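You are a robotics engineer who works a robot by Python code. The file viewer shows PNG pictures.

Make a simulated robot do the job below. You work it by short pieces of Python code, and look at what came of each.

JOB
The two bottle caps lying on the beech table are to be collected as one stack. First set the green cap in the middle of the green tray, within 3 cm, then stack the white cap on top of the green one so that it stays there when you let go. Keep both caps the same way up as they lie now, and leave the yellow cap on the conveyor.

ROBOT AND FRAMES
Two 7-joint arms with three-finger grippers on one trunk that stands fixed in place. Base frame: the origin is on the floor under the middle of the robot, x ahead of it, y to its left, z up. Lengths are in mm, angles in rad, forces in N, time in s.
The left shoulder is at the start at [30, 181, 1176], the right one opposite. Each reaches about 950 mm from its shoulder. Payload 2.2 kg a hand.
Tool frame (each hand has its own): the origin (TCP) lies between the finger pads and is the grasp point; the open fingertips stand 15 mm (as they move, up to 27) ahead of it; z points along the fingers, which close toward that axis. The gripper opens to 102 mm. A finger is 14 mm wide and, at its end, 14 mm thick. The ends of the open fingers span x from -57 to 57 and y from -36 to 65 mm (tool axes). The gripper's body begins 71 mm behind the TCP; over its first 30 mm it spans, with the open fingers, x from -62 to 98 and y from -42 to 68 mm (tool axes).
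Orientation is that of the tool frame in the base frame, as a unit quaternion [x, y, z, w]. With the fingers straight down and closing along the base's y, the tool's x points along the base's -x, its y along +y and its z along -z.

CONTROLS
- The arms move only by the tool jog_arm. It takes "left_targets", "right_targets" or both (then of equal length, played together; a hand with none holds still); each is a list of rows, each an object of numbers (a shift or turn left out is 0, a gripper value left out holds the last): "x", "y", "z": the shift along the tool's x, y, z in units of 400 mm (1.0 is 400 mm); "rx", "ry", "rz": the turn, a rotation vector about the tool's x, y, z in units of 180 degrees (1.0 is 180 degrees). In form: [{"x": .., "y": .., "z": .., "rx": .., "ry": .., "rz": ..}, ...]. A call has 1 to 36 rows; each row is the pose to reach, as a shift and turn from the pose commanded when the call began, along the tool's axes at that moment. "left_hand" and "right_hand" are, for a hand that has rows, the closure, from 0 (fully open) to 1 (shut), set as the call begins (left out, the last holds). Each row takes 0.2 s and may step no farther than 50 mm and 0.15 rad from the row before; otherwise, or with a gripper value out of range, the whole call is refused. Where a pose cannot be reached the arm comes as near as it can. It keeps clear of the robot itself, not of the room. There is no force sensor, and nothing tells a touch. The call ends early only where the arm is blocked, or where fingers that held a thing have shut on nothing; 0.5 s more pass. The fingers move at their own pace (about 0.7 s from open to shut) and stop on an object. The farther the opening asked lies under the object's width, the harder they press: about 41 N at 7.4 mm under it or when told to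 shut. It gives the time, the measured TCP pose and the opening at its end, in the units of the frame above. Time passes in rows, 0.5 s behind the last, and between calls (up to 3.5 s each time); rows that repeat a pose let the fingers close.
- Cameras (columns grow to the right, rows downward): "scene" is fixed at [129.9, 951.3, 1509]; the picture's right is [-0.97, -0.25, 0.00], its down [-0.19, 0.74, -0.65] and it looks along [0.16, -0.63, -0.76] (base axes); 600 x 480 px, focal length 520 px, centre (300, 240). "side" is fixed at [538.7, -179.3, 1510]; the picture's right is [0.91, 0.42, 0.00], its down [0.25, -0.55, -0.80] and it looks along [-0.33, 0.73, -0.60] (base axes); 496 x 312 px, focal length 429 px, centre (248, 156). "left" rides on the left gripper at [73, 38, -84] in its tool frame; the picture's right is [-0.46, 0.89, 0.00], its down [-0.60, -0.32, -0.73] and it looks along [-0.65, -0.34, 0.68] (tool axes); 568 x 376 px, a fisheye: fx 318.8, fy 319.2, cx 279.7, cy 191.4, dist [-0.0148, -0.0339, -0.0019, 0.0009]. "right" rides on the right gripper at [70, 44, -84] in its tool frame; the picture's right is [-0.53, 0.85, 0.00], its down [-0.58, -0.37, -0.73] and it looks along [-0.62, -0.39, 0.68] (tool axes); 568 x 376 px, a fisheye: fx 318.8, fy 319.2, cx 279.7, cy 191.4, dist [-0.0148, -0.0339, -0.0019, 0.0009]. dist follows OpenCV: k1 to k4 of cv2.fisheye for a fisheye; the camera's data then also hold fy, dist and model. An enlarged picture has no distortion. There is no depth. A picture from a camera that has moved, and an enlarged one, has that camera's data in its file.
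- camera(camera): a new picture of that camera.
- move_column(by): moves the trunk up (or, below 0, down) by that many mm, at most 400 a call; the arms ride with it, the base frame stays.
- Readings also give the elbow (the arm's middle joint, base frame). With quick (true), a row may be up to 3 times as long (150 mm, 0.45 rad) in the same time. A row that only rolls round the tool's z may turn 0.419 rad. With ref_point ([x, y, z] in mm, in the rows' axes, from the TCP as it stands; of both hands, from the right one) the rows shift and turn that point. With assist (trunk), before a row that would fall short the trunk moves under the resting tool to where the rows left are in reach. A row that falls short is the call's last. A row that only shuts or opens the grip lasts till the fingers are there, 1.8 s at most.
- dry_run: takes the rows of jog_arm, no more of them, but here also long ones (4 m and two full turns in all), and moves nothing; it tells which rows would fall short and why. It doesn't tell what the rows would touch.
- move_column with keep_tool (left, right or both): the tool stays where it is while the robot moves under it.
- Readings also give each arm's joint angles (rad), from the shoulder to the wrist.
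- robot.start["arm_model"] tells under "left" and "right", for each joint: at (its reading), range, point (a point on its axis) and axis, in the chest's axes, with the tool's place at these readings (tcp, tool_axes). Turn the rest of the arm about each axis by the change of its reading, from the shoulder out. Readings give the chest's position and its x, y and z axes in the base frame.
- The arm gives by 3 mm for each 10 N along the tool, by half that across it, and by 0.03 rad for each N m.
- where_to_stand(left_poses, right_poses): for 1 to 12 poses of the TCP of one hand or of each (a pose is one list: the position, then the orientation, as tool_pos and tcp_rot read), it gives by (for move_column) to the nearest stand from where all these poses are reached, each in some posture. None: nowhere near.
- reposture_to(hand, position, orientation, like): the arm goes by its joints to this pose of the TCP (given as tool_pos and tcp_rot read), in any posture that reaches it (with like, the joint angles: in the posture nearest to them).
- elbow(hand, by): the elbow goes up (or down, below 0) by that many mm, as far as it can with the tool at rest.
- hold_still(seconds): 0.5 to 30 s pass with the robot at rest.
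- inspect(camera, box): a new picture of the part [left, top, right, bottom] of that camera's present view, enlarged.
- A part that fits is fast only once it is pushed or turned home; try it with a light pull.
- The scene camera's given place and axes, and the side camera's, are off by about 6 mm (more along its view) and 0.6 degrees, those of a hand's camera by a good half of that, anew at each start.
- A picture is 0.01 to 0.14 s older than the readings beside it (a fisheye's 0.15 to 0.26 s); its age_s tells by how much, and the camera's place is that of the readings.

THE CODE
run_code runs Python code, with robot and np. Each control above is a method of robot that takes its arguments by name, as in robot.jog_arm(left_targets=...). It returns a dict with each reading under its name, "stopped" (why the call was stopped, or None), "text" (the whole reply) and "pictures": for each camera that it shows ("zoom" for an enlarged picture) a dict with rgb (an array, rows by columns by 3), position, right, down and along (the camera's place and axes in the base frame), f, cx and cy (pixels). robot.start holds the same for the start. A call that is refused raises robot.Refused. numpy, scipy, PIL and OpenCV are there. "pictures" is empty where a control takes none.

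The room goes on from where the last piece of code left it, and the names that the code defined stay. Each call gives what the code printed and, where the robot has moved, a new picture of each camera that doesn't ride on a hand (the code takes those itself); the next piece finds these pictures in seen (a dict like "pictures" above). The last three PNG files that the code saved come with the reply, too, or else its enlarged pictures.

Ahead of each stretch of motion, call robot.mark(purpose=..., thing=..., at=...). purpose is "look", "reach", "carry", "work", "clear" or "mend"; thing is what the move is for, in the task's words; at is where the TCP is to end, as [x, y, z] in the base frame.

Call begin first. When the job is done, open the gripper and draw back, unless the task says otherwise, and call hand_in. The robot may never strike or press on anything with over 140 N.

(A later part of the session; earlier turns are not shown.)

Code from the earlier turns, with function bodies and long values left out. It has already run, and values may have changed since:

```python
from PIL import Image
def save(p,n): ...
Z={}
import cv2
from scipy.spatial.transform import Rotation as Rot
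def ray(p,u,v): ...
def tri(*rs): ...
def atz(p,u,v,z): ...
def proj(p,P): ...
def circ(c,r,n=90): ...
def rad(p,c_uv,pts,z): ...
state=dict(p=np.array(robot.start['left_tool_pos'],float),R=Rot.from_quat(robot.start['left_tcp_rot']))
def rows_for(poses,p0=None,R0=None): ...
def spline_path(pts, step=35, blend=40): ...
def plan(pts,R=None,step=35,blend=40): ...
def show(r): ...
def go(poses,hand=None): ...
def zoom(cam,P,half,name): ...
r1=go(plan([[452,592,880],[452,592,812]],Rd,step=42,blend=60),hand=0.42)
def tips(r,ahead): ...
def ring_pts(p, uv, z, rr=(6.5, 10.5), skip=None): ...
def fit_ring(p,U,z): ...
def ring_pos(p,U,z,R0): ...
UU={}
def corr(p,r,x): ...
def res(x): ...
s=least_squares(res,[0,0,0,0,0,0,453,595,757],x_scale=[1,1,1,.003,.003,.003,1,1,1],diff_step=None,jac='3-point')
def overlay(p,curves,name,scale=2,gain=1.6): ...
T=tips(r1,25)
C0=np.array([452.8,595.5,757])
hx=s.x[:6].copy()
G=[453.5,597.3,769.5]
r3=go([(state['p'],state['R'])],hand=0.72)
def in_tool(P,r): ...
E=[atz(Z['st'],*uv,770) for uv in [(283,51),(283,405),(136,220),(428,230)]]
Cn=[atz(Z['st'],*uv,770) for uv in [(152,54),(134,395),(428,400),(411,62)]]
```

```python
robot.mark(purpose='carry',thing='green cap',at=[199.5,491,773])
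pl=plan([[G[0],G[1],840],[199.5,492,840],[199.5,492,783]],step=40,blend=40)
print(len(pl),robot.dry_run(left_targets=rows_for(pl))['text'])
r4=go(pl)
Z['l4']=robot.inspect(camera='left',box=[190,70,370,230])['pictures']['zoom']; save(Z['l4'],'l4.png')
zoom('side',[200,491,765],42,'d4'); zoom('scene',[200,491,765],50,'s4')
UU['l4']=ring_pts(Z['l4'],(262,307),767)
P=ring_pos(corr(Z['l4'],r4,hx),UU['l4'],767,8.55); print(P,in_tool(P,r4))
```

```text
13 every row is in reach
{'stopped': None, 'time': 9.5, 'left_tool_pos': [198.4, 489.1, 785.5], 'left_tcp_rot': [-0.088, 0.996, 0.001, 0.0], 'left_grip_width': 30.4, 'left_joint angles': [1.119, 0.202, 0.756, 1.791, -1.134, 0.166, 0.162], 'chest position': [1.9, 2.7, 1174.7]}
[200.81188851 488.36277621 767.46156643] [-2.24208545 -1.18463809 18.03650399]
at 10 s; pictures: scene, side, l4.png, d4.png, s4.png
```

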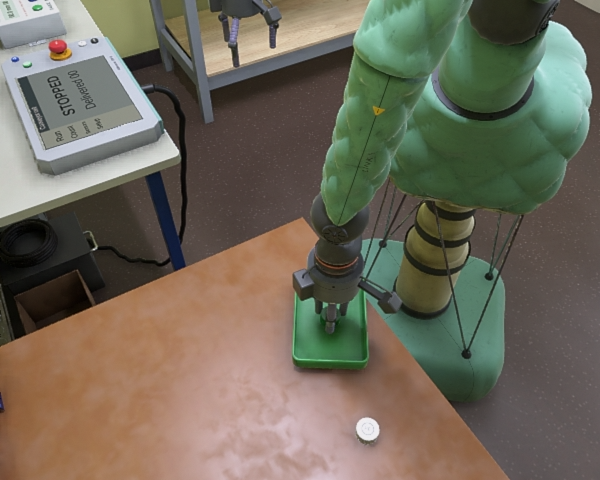

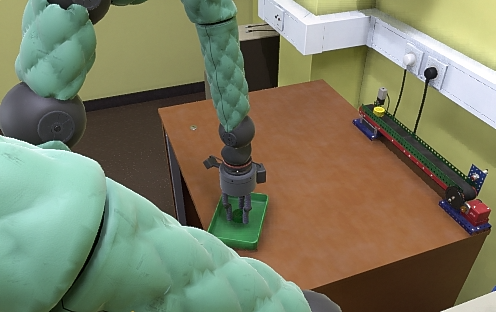

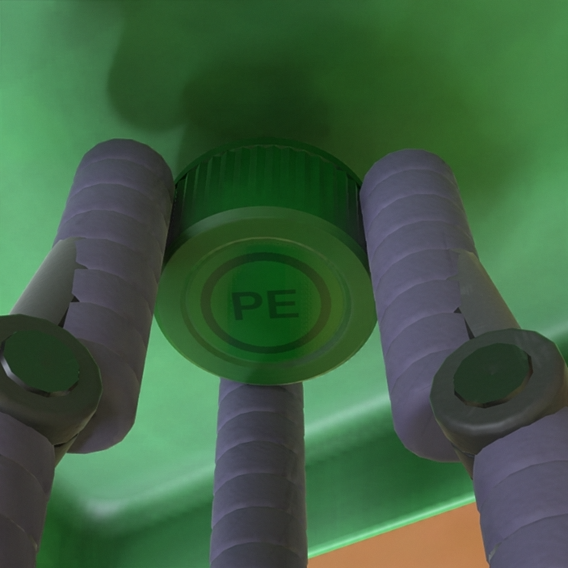

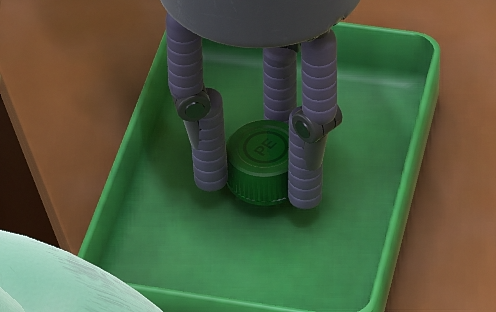

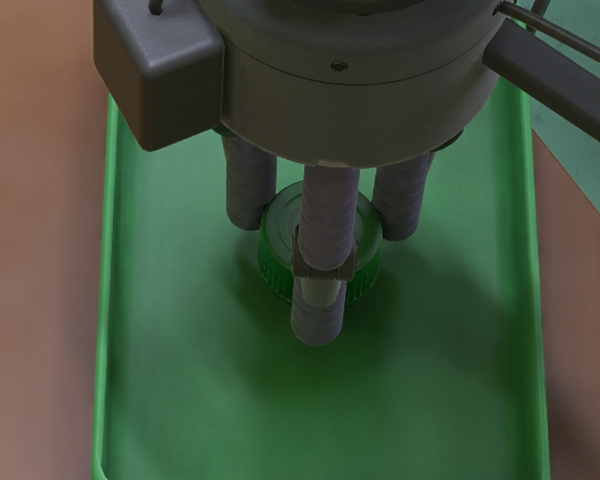

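```python
print(tri(ray(Z['s4'],320,234),ray(Z['d4'],264,146)))
```

```text
(array([199.4, 493.5, 771.1]), [4.8, 4.8])
at 10 s; pictures: none, as the robot has not moved
```

```python
r5=go(plan([[199.5,492,771]],step=6))
Z['l5']=robot.inspect(camera='left',box=[190,70,370,230])['pictures']['zoom']; save(Z['l5'],'l5.png')
zoom('side',[200,491,765],42,'d5')
UU['l5']=ring_pts(Z['l5'],(264,305),757)
P=ring_pos(corr(Z['l5'],r5,hx),UU['l5'],757,8.55); print(P,in_tool(P,r5))
```

```text
{'stopped': None, 'time': 10.5, 'left_tool_pos': [198.7, 490.1, 776.8], 'left_tcp_rot': [-0.087, 0.996, 0.0, 0.001], 'left_grip_width': 30.4, 'left_joint angles': [1.124, 0.215, 0.789, 1.751, -1.152, 0.161, 0.175], 'chest position': [1.7, 1.3, 1174.7]}
[200.19199202 488.74121826 757.14305349] [-1.19464121 -1.59345753 19.65964394]
at 10 s; pictures: scene, side, l5.png, d5.png
```

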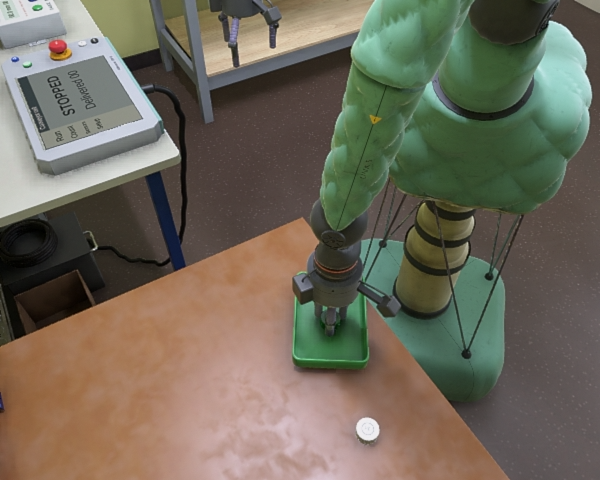

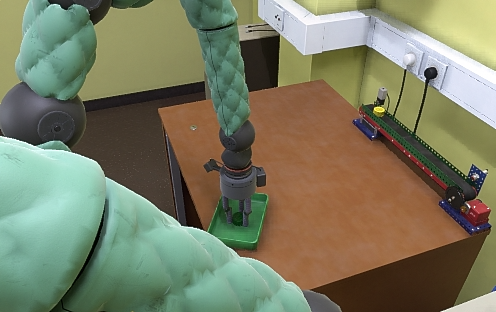

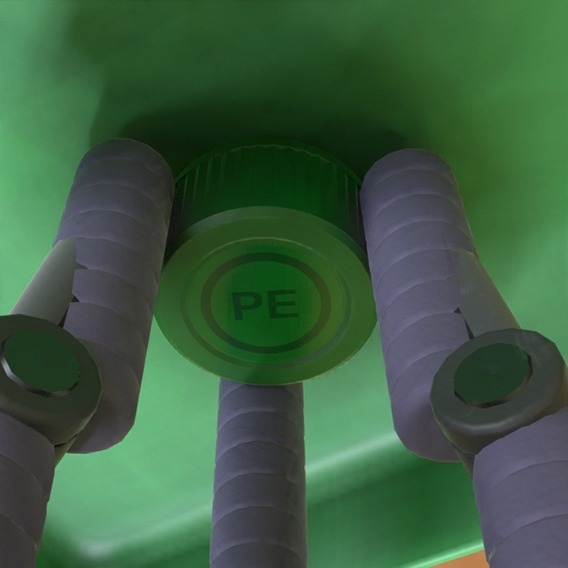

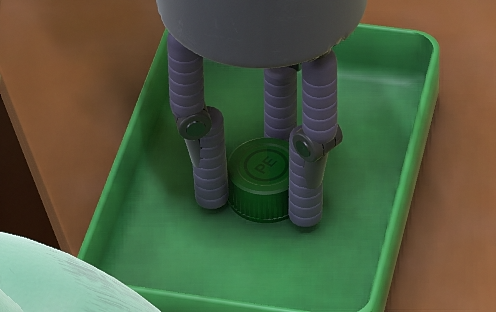

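```python
print(Z['l5']['position'],Z['l4']['position'])
robot.mark(purpose='clear',thing='green cap',at=[199.5,492,820])
r6=go([(state['p'],state['R'])],hand=0.42)
assert r6['left_grip_width']>45
r7=go(plan([[199.5,492,820]],step=30))
zoom('left',[200,490,757],45,'l7'); zoom('side',[200,491,757],30,'d7'); zoom('scene',[200,491,757],40,'s7');
```

```text
[119.6 514.6 858.6] [120.1 513.8 869.3]
{'stopped': None, 'time': 11.2, 'left_tool_pos': [198.9, 490.4, 772.0], 'left_tcp_rot': [-0.087, 0.996, 0.0, 0.001], 'left_grip_width': 57.3, 'left_joint angles': [1.126, 0.22, 0.792, 1.744, -1.155, 0.159, 0.175], 'chest position': [2.0, 1.8, 1174.6]}
{'stopped': None, 'time': 12.3, 'left_tool_pos': [197.4, 490.5, 823.8], 'left_tcp_rot': [-0.087, 0.996, 0.0, 0.001], 'left_grip_width': 57.3, 'left_joint angles': [1.108, 0.201, 0.564, 1.96, -1.004, 0.18, 0.038], 'chest position': [2.1, 1.8, 1174.6]}
at 12 s; pictures: scene, side, l7.png, d7.png, s7.png
```

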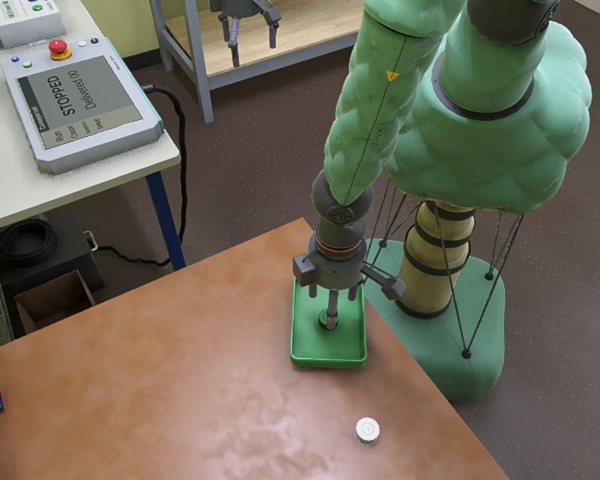

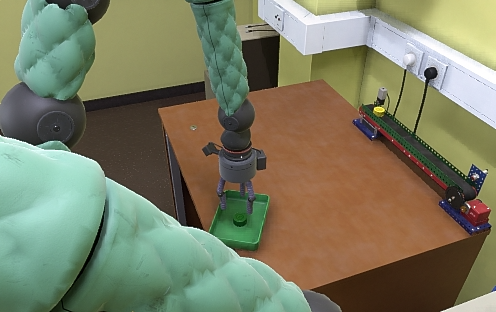

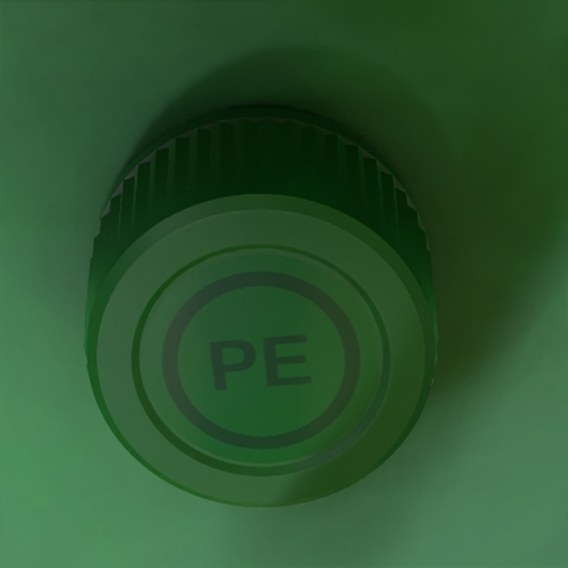

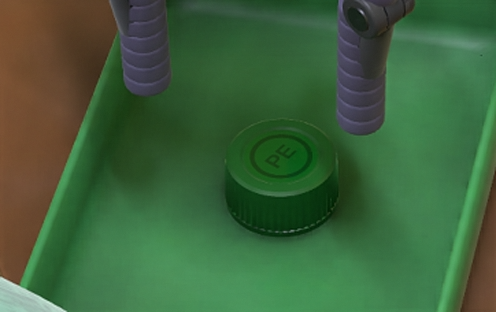

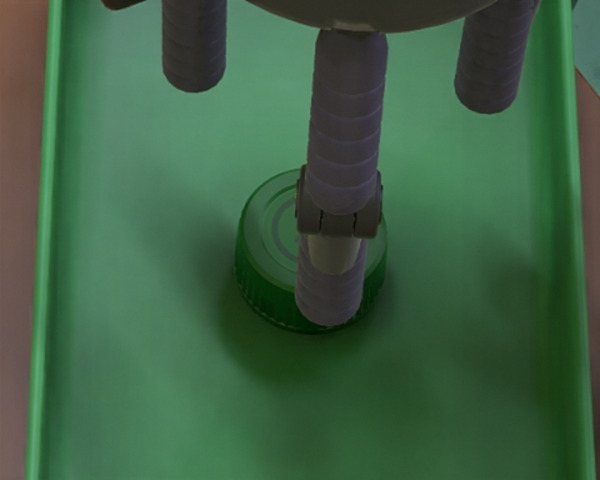

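```python
Z['st2']=robot.inspect(camera='scene',box=[270,260,400,380])['pictures']['zoom']; save(Z['st2'],'st2.png')
Z['dt2']=robot.inspect(camera='side',box=[180,180,300,256])['pictures']['zoom']; save(Z['dt2'],'dt2.png')
UU['l7']=ring_pts(Z['l7'],(261,362),758); UU['d7']=ring_pts(Z['d7'],(281,156),760)
print(fit_ring(Z['l7'],UU['l7'],758),fit_ring(Z['d7'],UU['d7'],760))
rr=robot.camera(camera='left'); print(rr['text'])
print(Z['l7']['position'],ring_pos(corr(Z['l7'],r7,hx),UU['l7'],758,8.55))
print(tri(ray(Z['s7'],312,233),ray(Z['d7'],281,156)))
```

```text
(array([204.48817161, 485.75967619,   8.67963077]), np.float64(0.030471968431216467)) (array([207.52408064, 494.47370934,   8.57771858]), np.float64(0.03437985167040747))
taken
[119.3 516.3 907.5] [203.58648842 488.62800864 759.65226039]
(array([202.8, 492.2, 761.2]), [5.4, 5.4])
at 12 s; pictures: st2.png, dt2.png
```

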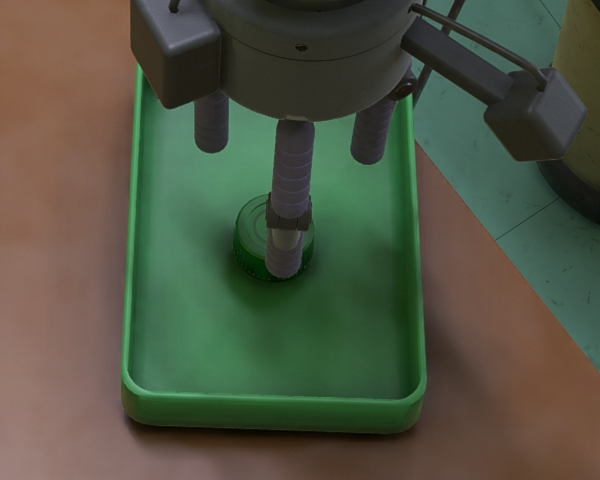

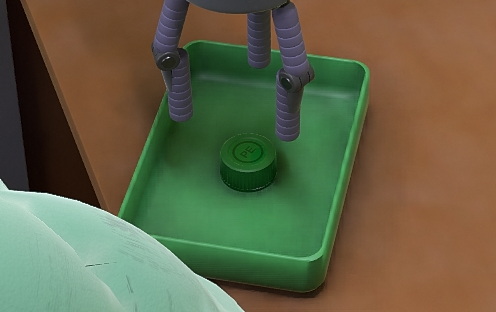

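```python
robot.mark(purpose='reach',thing='white cap',at=[107,659,808])
pl=plan([[150,582,830],[107.5,659.5,822],[107.5,659.5,808]],step=40,blend=40)
print(robot.dry_run(left_targets=rows_for(pl))['text'])
r8=go(pl)
zoom('left',[107,658,755],45,'l8'); zoom('side',[107,658,780],42,'d8'); zoom('scene',[107,658,780],50,'s8');
print(Z['l8']['position'])
```

```text
every row is in reach
{'stopped': None, 'time': 14.2, 'left_tool_pos': [104.9, 657.0, 809.4], 'left_tcp_rot': [-0.087, 0.996, -0.001, 0.001], 'left_grip_width': 57.3, 'left_joint angles': [1.422, 0.634, -0.014, 1.845, -0.145, 0.333, -1.121], 'chest position': [2.9, 2.6, 1175.7]}
[ 26.8 681.4 893.1]
at 14 s; pictures: scene, side, l8.png, d8.png, s8.png
```

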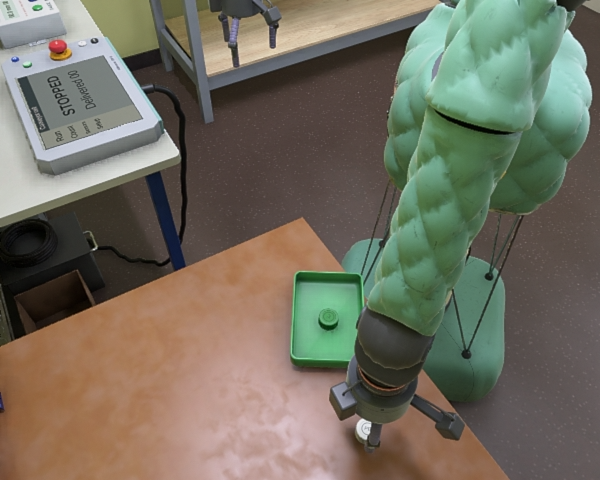

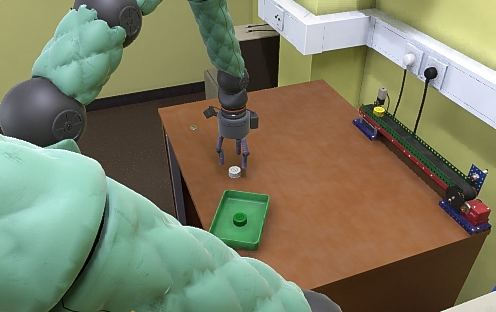

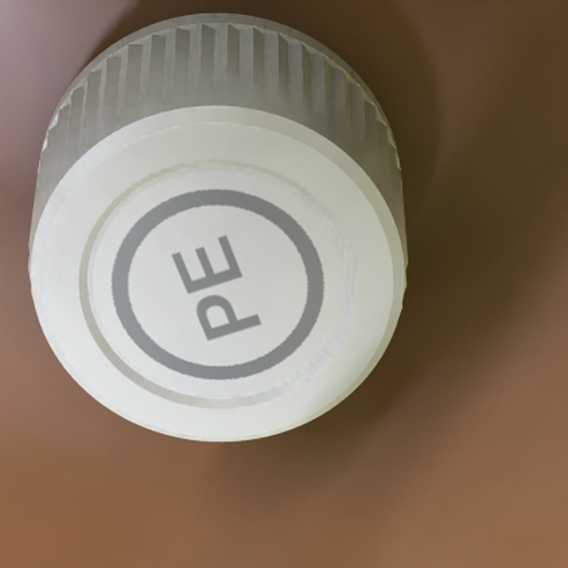

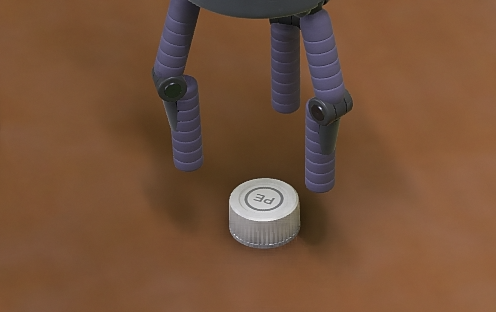

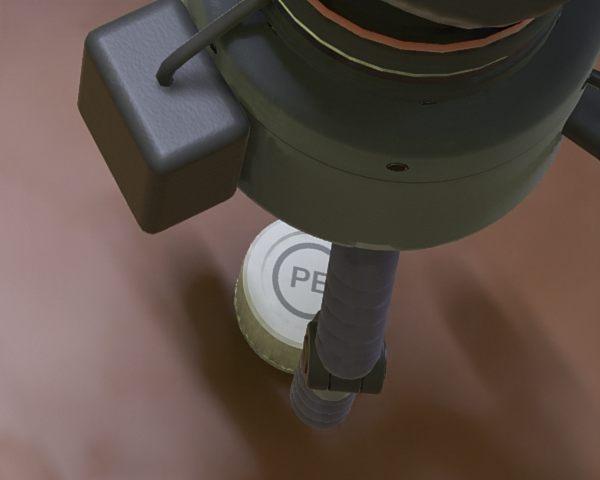

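```python
Rs=Rot.from_quat(robot.start['left_tcp_rot']); Ls=robot.start['pictures']['left']
cam_t=Rs.inv().apply(Ls['position']-np.array(robot.start['left_tool_pos']))
cam_R=Rs.inv()*Rot.from_matrix(np.c_[Ls['right'],Ls['down'],Ls['along']])
print(cam_t)
def pose_of(p):
    R=Rot.from_matrix(np.c_[p['right'],p['down'],p['along']])*cam_R.inv()
    return dict(left_tool_pos=p['position']-R.apply(cam_t),left_tcp_rot=R.as_quat())
def rel(n,z=757):
    r=pose_of(Z[n]); P=ring_pos(corr(Z[n],r,hx),UU[n],z,8.55)
    print(n,'tcp',r['left_tool_pos'].round(1),'cap',P.round(1),'d',(P-r['left_tool_pos']).round(1)); return P-r['left_tool_pos']
UU['l8']=ring_pts(Z['l8'],(218,286),754)
for n in ('l1c','l3','l4','l5','l7','l8'): rel(n)
print(tri(ray(Z['s8'],323,400),ray(Z['d8'],286,105)),tips(pose_of(Z['l8']),25)[0])
zoom('scene',[203,490,757],30,'s9'); zoom('side',[203,490,757],30,'d9')
for n,off in (('s9',[-4,0,0]),('d9',[5,3,0])):
    UU[n]=ring_pts(Z[n],proj(Z[n],np.array([202.8,491,761])+off)[0],761); print(n,fit_ring(Z[n],UU[n],761))
```

```text
[ 74.06732487  36.33267513 -83.62486535]
l1c tcp [453.  591.7 813.8] cap [454.7 595.7 753.7] d [  1.7   4.  -60.2]
l3 tcp [454.2 599.1 770.6] cap [455.2 595.6 753.1] d [  1.   -3.5 -17.5]
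l4 tcp [199.5 491.4 785.7] cap [200.8 488.4 767.5] d [  1.3  -3.  -18.3]
l5 tcp [199.1 491.8 775.2] cap [200.2 488.7 757.1] d [  1.1  -3.  -18. ]
l7 tcp [198.7 493.4 824. ] cap [203.6 488.6 759.7] d [  4.9  -4.8 -64.4]
l8 tcp [106.3 658.4 809.7] cap [106.1 654.8 750.7] d [ -0.1  -3.6 -58.9]
Traceback (most recent call last):
  File "code20", line 14, in <module>
    print(tri(ray(Z['s8'],323,400),ray(Z['d8'],286,105)),tips(pose_of(Z['l8']),25)[0])
                                                         ~~~~^^^^^^^^^^^^^^^^^^^^^
  File "code9", line 6, in tips
    p=np.array(r['left_tool_pos']);R=Rot.from_quat(r['left_tcp_rot']); rr=r['left_grip_width']/2+7
                                                                          ~^^^^^^^^^^^^^^^^^^^
KeyError: 'left_grip_width'
at 14 s; pictures: none, as the robot has not moved
```

```python
zoom('scene',[203,490,757],30,'s9'); zoom('side',[203,490,757],30,'d9')
for n,off in (('s9',[-4,0,0]),('d9',[5,3,0])):
    UU[n]=ring_pts(Z[n],proj(Z[n],np.array([202.8,491,761])+off)[0],761); print(n,fit_ring(Z[n],UU[n],761))
W=[106.5,659.0,768.0]
robot.mark(purpose='reach',thing='white cap',at=W)
r9=go(plan([W],step=20))
r10=go([(state['p'],state['R'])],hand=0.72)
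Z['l10']=robot.inspect(camera='left',box=[190,70,370,230])['pictures']['zoom']; save(Z['l10'],'l10.png')
zoom('side',[107,658,762],42,'d10')
UU['l10']=ring_pts(Z['l10'],(263,303),752); rel('l10');
```

```text
s9 (array([198.78903947, 491.32085038,   8.86316406]), np.float64(0.6806697602857881))
d9 (array([207.95806647, 493.53291477,   8.56611522]), np.float64(0.04509255843134419))
{'stopped': None, 'time': 15.6, 'left_tool_pos': [105.7, 658.3, 770.3], 'left_tcp_rot': [-0.087, 0.996, 0.0, 0.001], 'left_grip_width': 57.3, 'left_joint angles': [1.424, 0.717, 0.01, 1.784, -0.171, 0.283, -1.094], 'chest position': [2.9, 2.5, 1175.7]}
{'stopped': None, 'time': 16.3, 'left_tool_pos': [105.6, 658.8, 770.5], 'left_tcp_rot': [-0.087, 0.996, -0.001, 0.001], 'left_grip_width': 30.6, 'left_joint angles': [1.424, 0.719, 0.01, 1.782, -0.171, 0.288, -1.094], 'chest position': [2.9, 2.5, 1175.7]}
l10 tcp [106.1 660.  770. ] cap [106.5 656.8 752.5] d [  0.4  -3.1 -17.5]
at 16 s; pictures: scene, side, d9.png, l10.png, d10.png
```

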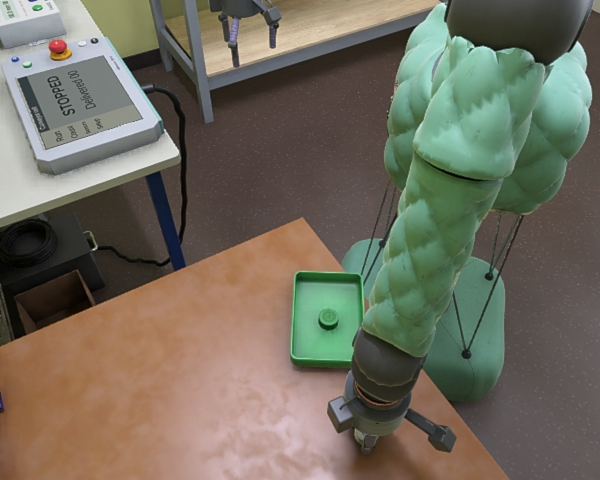

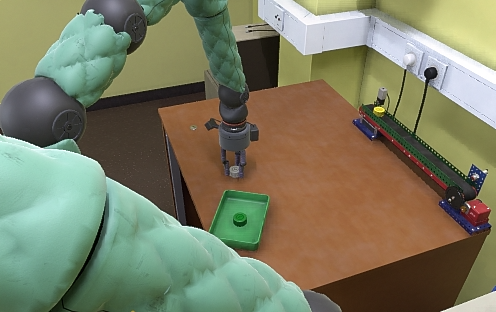

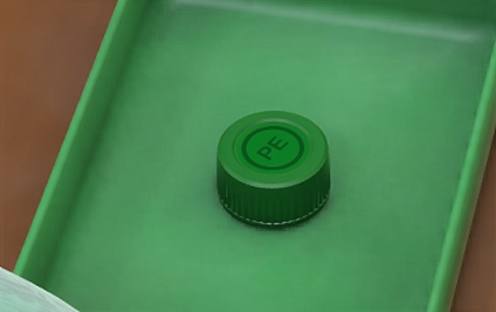

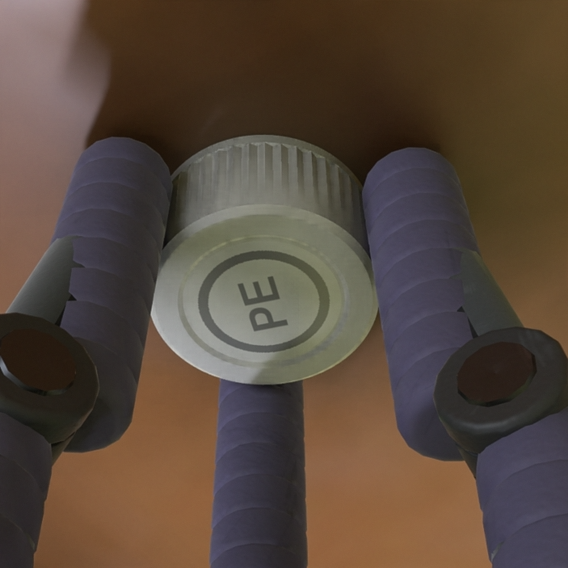

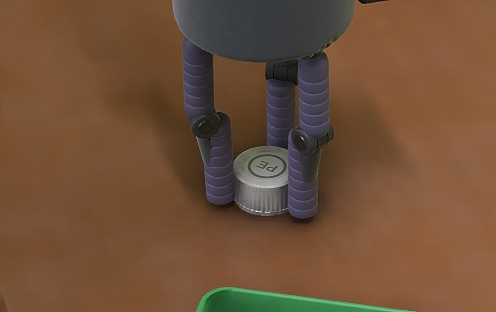

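```python
robot.mark(purpose='carry',thing='white cap',at=[203,491,790])
pl=plan([[W[0],W[1],838],[203,491,838],[203,491,803]],step=36,blend=35)
print(robot.dry_run(left_targets=rows_for(pl))['text'])
r11=go(pl)
Z['l11']=robot.inspect(camera='left',box=[190,70,370,230])['pictures']['zoom']; save(Z['l11'],'l11.png')
zoom('side',[208,493,775],30,'d11'); zoom('scene',[199,491,775],35,'s11')
UU['l11']=ring_pts(Z['l11'],(263,303),788); rel('l11',788);
```

```text
every row is in reach
{'stopped': None, 'time': 19.0, 'left_tool_pos': [204.5, 487.2, 805.7], 'left_tcp_rot': [-0.087, 0.996, -0.001, 0.0], 'left_grip_width': 29.9, 'left_joint angles': [1.093, 0.258, 0.564, 1.934, -1.148, 0.173, 0.199], 'chest position': [3.2, 2.5, 1174.5]}
l11 tcp [204.8 490.4 805.6] cap [205.3 487.3 787.9] d [  0.5  -3.1 -17.7]
at 19 s; pictures: scene, side, l11.png, d11.png, s11.png
```

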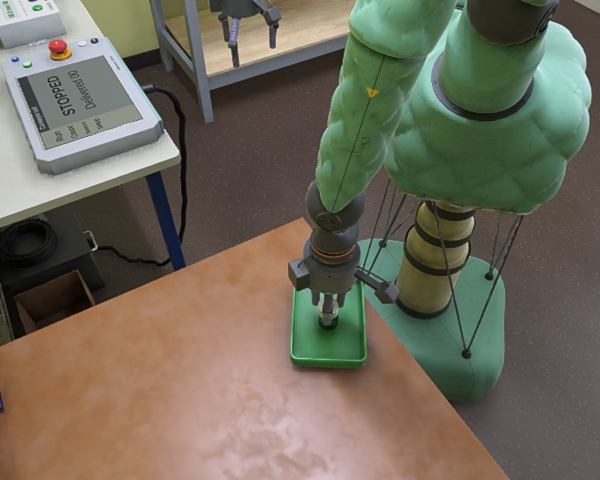

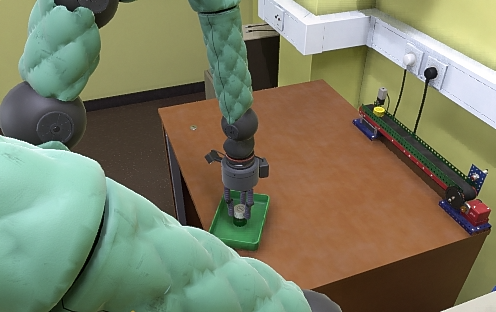

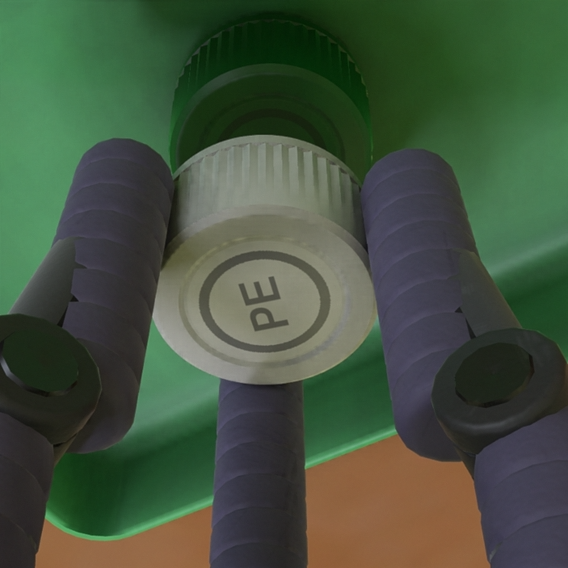

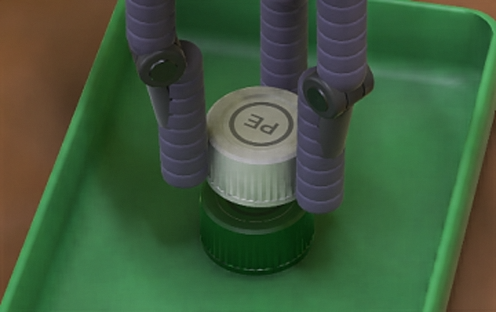

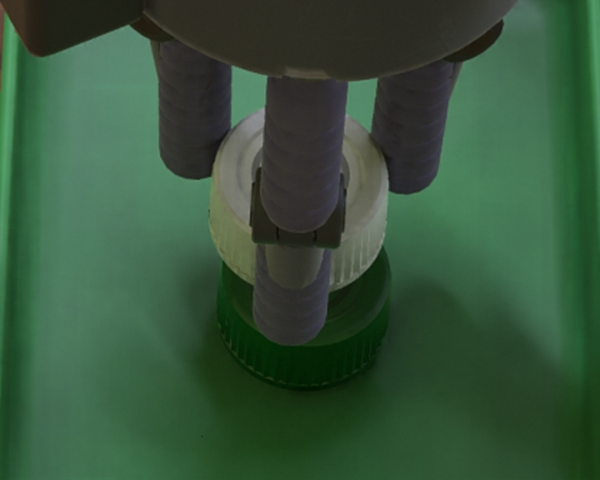

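```python
UU['d11']=ring_pts(Z['d11'],(262,124),791)
pl11=corr(Z['l11'],pose_of(Z['l11']),hx)
for dz in (28,29,30,31,32):
    w=fit_ring(Z['d11'],UU['d11'],761+dz)[0][:2]; g=fit_ring(Z['d9'],UU['d9'],761)[0][:2]
    hb=(atz(pl11,272,12,771.4-dz)-atz(pl11,267,135,771.4))[:2]; ht=(atz(pl11,271,64,787.4-dz)-atz(pl11,266,205,787.4))[:2]
    sc=(atz(Z['s7'],312,233,761)-atz(Z['s11'],300,186,761+dz))[:2]
    print(dz,'side',(g-w).round(1),'hand',hb.round(1),ht.round(1),'scene',sc.round(1))
Cw=ring_pos(pl11,UU['l11'],788,8.55); Cg=Cw+[-1.3,0.8,-30]
overlay(pl11,[circ(Cw,8.55,30),circ(Cw-[0,0,.5],16.3,50),circ(Cw-[0,0,16.5],16.6,50),circ(Cg,8.55,30),circ(Cg-[0,0,.5],16.3,50),circ(Cg-[0,0,16.5],16.6,50)],'o11.png',gain=2)
```

```text
28 side [-1.4 -1. ] hand [-4.7  2.1] [-4.8  2. ] scene [-2.6  1.8]
29 side [-1.9 -0.1] hand [-4.3  1.9] [-4.3  1.9] scene [-2.5  1.2]
30 side [-2.3  0.8] hand [-3.9  1.8] [-3.9  1.7] scene [-2.4  0.5]
31 side [-2.8  1.8] hand [-3.5  1.7] [-3.4  1.6] scene [-2.3 -0.1]
32 side [-3.3  2.7] hand [-3.1  1.5] [-3.   1.4] scene [-2.2 -0.8]
at 19 s; pictures: o11.png
```

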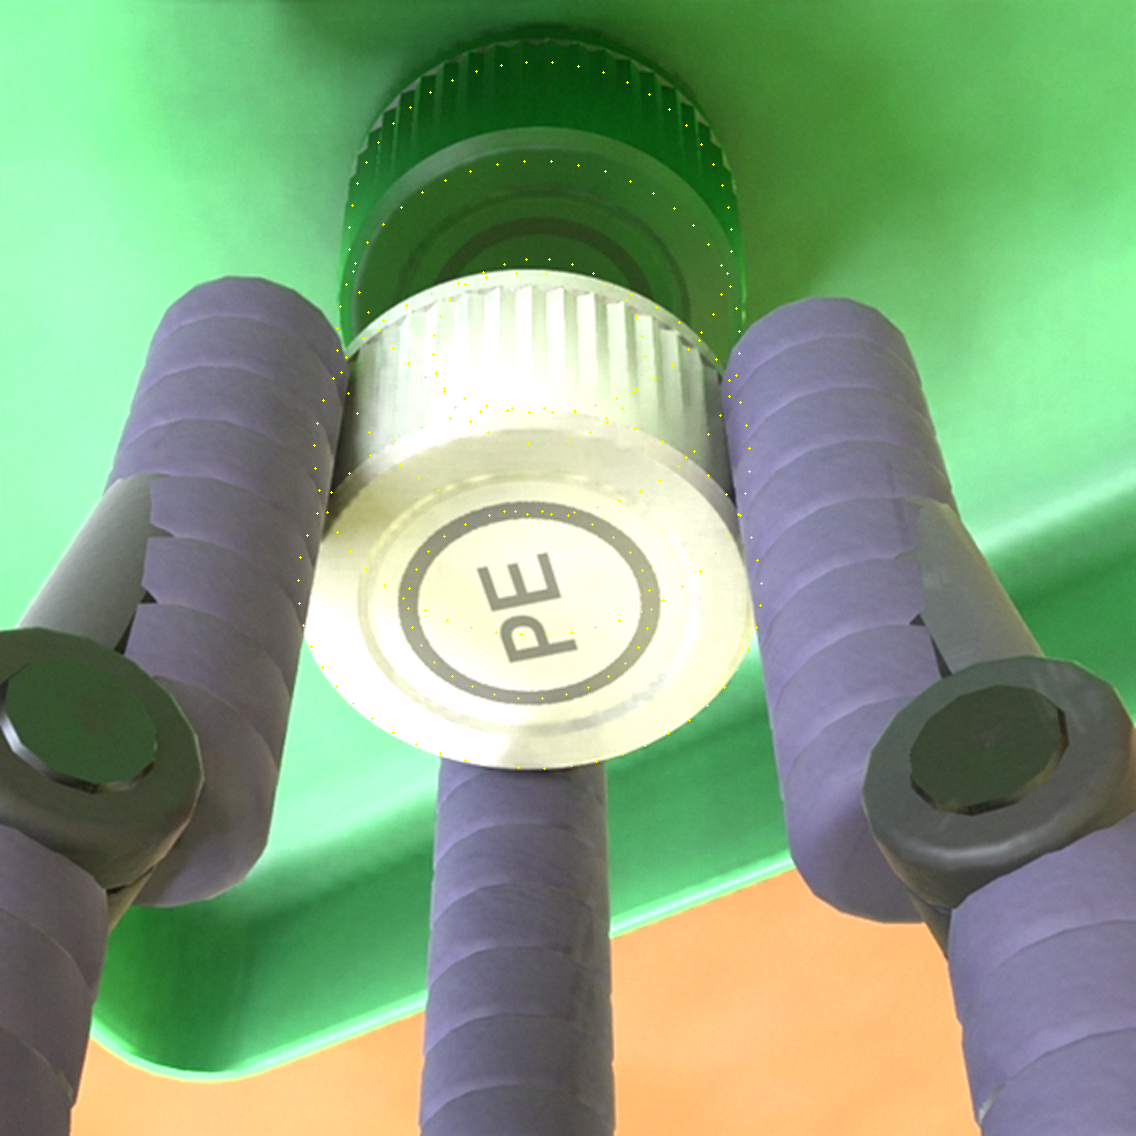

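```python
r12=go(plan([[200.3,492.2,796],[200.3,492.2,789.4]],step=6,blend=3))
Z['l12']=robot.inspect(camera='left',box=[190,70,370,230])['pictures']['zoom']; save(Z['l12'],'l12.png')
zoom('side',[208,493,775],30,'d12'); zoom('scene',[199,491,775],35,'s12')
UU['l12']=ring_pts(Z['l12'],(263,303),774); rel('l12',774)
UU['d12']=ring_pts(Z['d12'],proj(Z['d12'],np.array([208,493.5,778]))[0],778)
for dz in (16,17,18,19): print(dz,fit_ring(Z['d9'],UU['d9'],761)[0][:2]-fit_ring(Z['d12'],UU['d12'],761+dz)[0][:2],fit_ring(Z['d12'],UU['d12'],761+dz)[1])
```

```text
{'stopped': None, 'time': 20.5, 'left_tool_pos': [200.0, 490.2, 792.8], 'left_tcp_rot': [-0.087, 0.996, -0.001, 0.0], 'left_grip_width': 29.9, 'left_joint angles': [1.114, 0.265, 0.618, 1.88, -1.187, 0.162, 0.22], 'chest position': [3.2, 2.4, 1174.5]}
l12 tcp [199.8 494.1 792.8] cap [200.3 491.  775.2] d [  0.5  -3.1 -17.6]
16 [ 0.37492935 -1.05653504] 0.7364227301734783
17 [-0.07678206 -0.13717019] 0.735407529035109
18 [-0.52849353  0.78219481] 0.734392226651456
19 [-0.9802038   1.70155905] 0.7333771011057864
at 20 s; pictures: scene, side, l12.png, d12.png, s12.png
```

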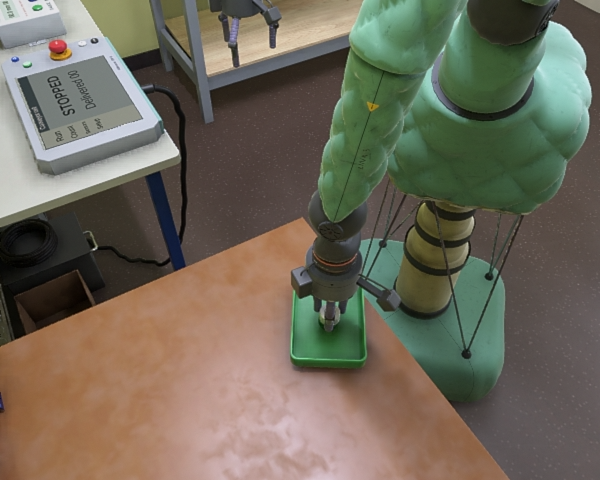

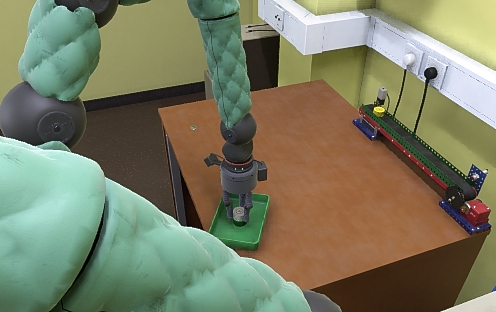

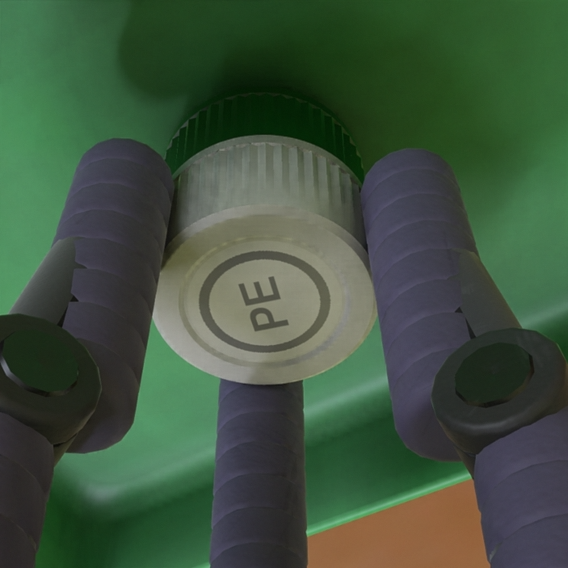

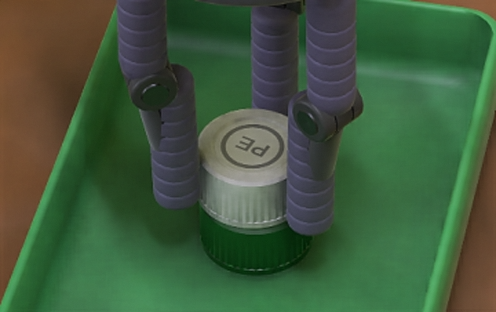

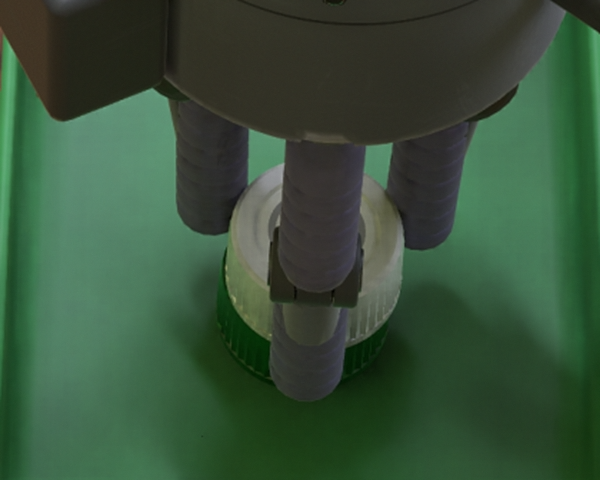

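```python
UU['d12']=ring_pts(Z['d12'],(252,147),778)
pl12=corr(Z['l12'],pose_of(Z['l12']),hx)
g=fit_ring(Z['d9'],UU['d9'],761)[0][:2]
for dz in (16,17,18,19):
    w,e=fit_ring(Z['d12'],UU['d12'],761+dz)
    hb=(atz(pl12,265,88,758.7-dz)-atz(pl12,267,135,758.7))[:2]
    sc=(atz(Z['s7'],312,233,761)-atz(Z['s12'],317,236,761+dz))[:2]
    print(dz,'side',(g-w[:2]).round(1),round(e,2),'hand',hb.round(1),'scene',sc.round(1))
```

```text
16 side [ 2.4 -2.7] 0.04 hand [ 1.1 -0.9] scene [ 1.8 -0.8]
17 side [ 1.9 -1.8] 0.04 hand [ 1.6 -1.1] scene [ 1.9 -1.4]
18 side [ 1.5 -0.9] 0.04 hand [ 2.1 -1.3] scene [ 2. -2.]
19 side [1. 0.] 0.04 hand [ 2.5 -1.4] scene [ 2.1 -2.7]
at 20 s; pictures: none, as the robot has not moved
```

```python
r13=go([([201.7,491.2,789.4],state['R']),([201.7,491.2,788.5],state['R'])])
Z['l13']=robot.inspect(camera='left',box=[190,70,370,230])['pictures']['zoom']; save(Z['l13'],'l13.png')
zoom('side',[208,493,775],30,'d13'); zoom('scene',[199,491,775],35,'s13')
UU['l13']=ring_pts(Z['l13'],(263,303),774); rel('l13',774)
UU['d13']=ring_pts(Z['d13'],(255,151),778)
for dz in (16,17,18): print(dz,g-fit_ring(Z['d13'],UU['d13'],761+dz)[0][:2],fit_ring(Z['d13'],UU['d13'],761+dz)[1])
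```

```text
{'stopped': None, 'time': 21.1, 'left_tool_pos': [202.9, 489.7, 792.9], 'left_tcp_rot': [-0.087, 0.996, -0.001, 0.0], 'left_grip_width': 29.9, 'left_joint angles': [1.108, 0.265, 0.623, 1.874, -1.187, 0.164, 0.223], 'chest position': [3.0, 2.2, 1174.6]}
l13 tcp [202.7 492.2 792.9] cap [203.2 489.2 775.2] d [  0.5  -3.1 -17.7]
16 [ 0.05804335 -1.87680217] 0.041704809053212166
17 [-0.39324916 -0.95632884] 0.04163900123595443
18 [-0.84454169 -0.03585549] 0.041573212771508494
at 21 s; pictures: scene, side, l13.png, d13.png, s13.png
```

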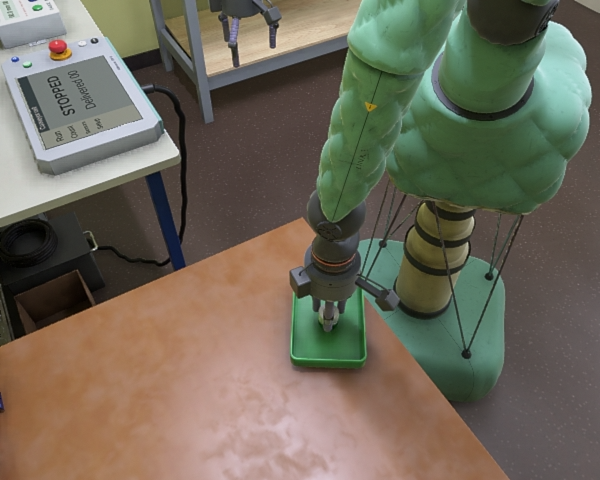

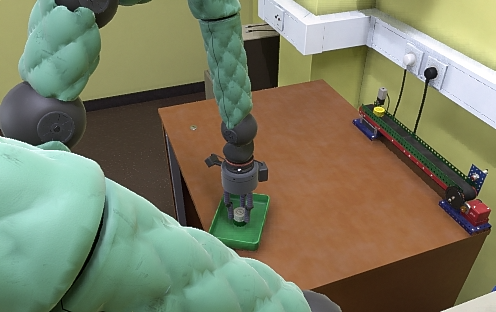

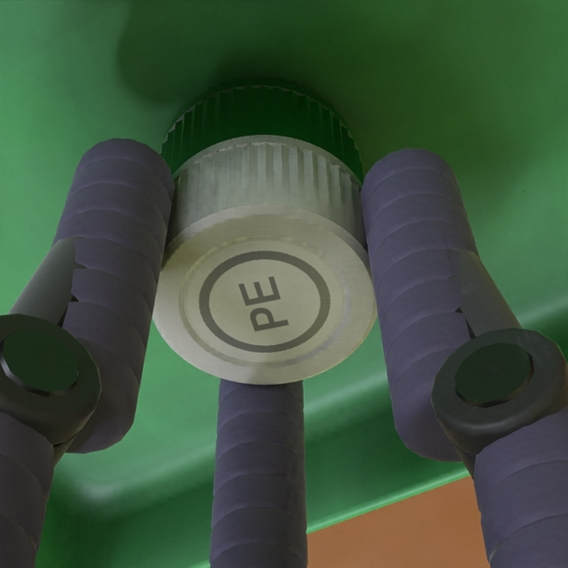

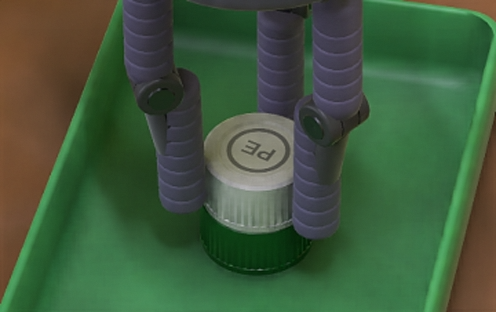

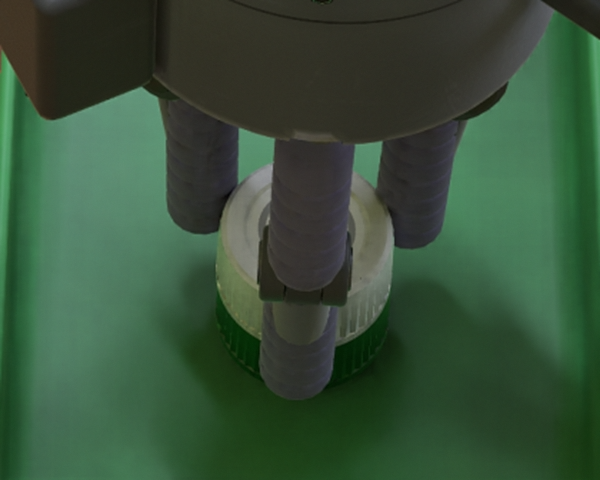

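```python
robot.mark(purpose='clear',thing='white cap',at=[225,490,950])
r14=go([(state['p'],state['R'])],hand=0.38)
assert r14['left_grip_width']>50
zoom('side',[208,493,775],30,'d14')
r15=go(plan([[201.7,491.2,845]],step=28))
r16=go(plan([[225,490,950]],step=42),hand=0.0)
zoom('side',[208,493,770],30,'d16'); zoom('scene',[199,491,770],65,'s16');
```

```text
{'stopped': None, 'time': 22.1, 'left_tool_pos': [202.5, 489.2, 791.0], 'left_tcp_rot': [-0.087, 0.996, -0.001, 0.0], 'left_grip_width': 61.6, 'left_joint angles': [1.108, 0.265, 0.63, 1.869, -1.19, 0.164, 0.227], 'chest position': [3.2, 2.4, 1174.5]}
{'stopped': None, 'time': 23.2, 'left_tool_pos': [202.0, 491.3, 847.0], 'left_tcp_rot': [-0.088, 0.996, -0.001, 0.001], 'left_grip_width': 61.6, 'left_joint angles': [1.087, 0.265, 0.342, 2.108, -0.96, 0.194, 0.014], 'chest position': [3.1, 2.3, 1174.5]}
{'stopped': None, 'time': 24.5, 'left_tool_pos': [223.8, 487.6, 953.0], 'left_tcp_rot': [-0.088, 0.996, -0.001, 0.0], 'left_grip_width': 99.7, 'left_joint angles': [0.979, 0.136, 0.065, 2.279, -0.496, 0.414, -0.372], 'chest position': [3.1, 2.1, 1174.5]}
at 25 s; pictures: scene, side, d14.png, d16.png, s16.png
```

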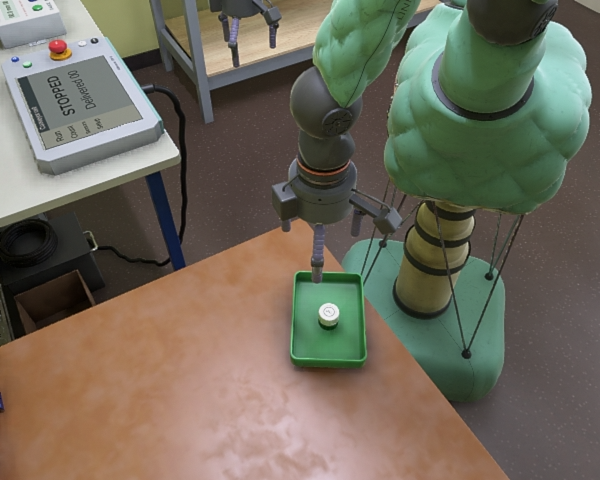

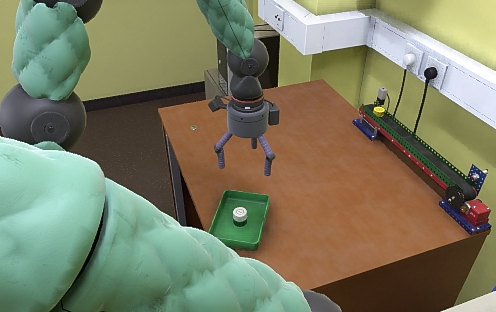

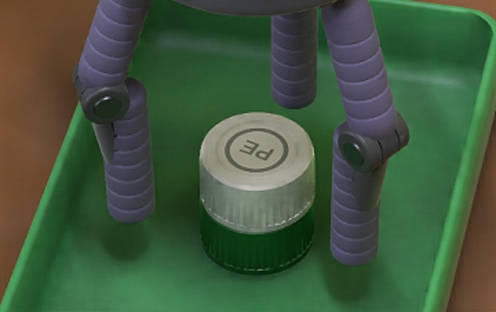

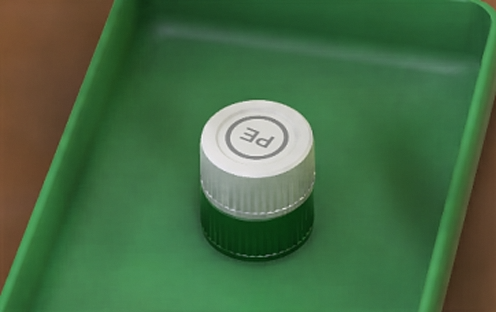

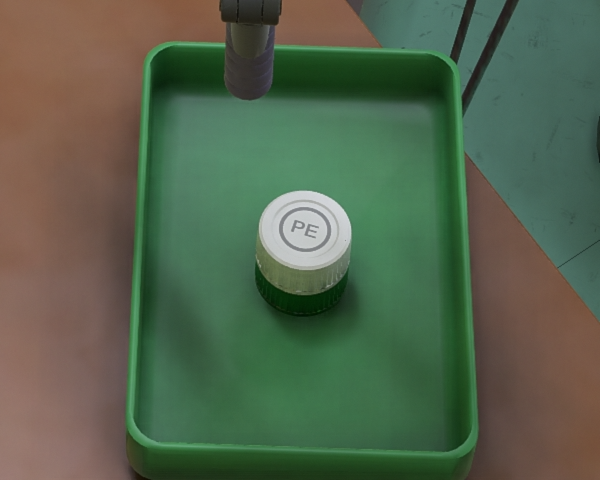

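```python
Cn=np.mean([atz(Z['s16'],*uv,770) for uv in [(153,49),(451,59),(471,449),(133,443)]],0)
Cs=atz(Z['s16'],305,229,778); print(Cn,Cs,np.linalg.norm((Cn-Cs)[:2]))
for n,uv in (('d14',(256,150)),('d16',(256,137))):
    print(n,g-fit_ring(Z[n],ring_pts(Z[n],uv,778),778)[0][:2])
```

```text
[198.82493864 488.86519329 770.        ] [197.76234548 489.93485857 778.        ] 1.5077426887442082
d14 [ 0.11404329 -0.86252675]
d16 [ 0.10536688 -1.02961436]
at 25 s; pictures: none, as the robot has not moved
```

Request:
hand_in()

```text
Handed in.
```

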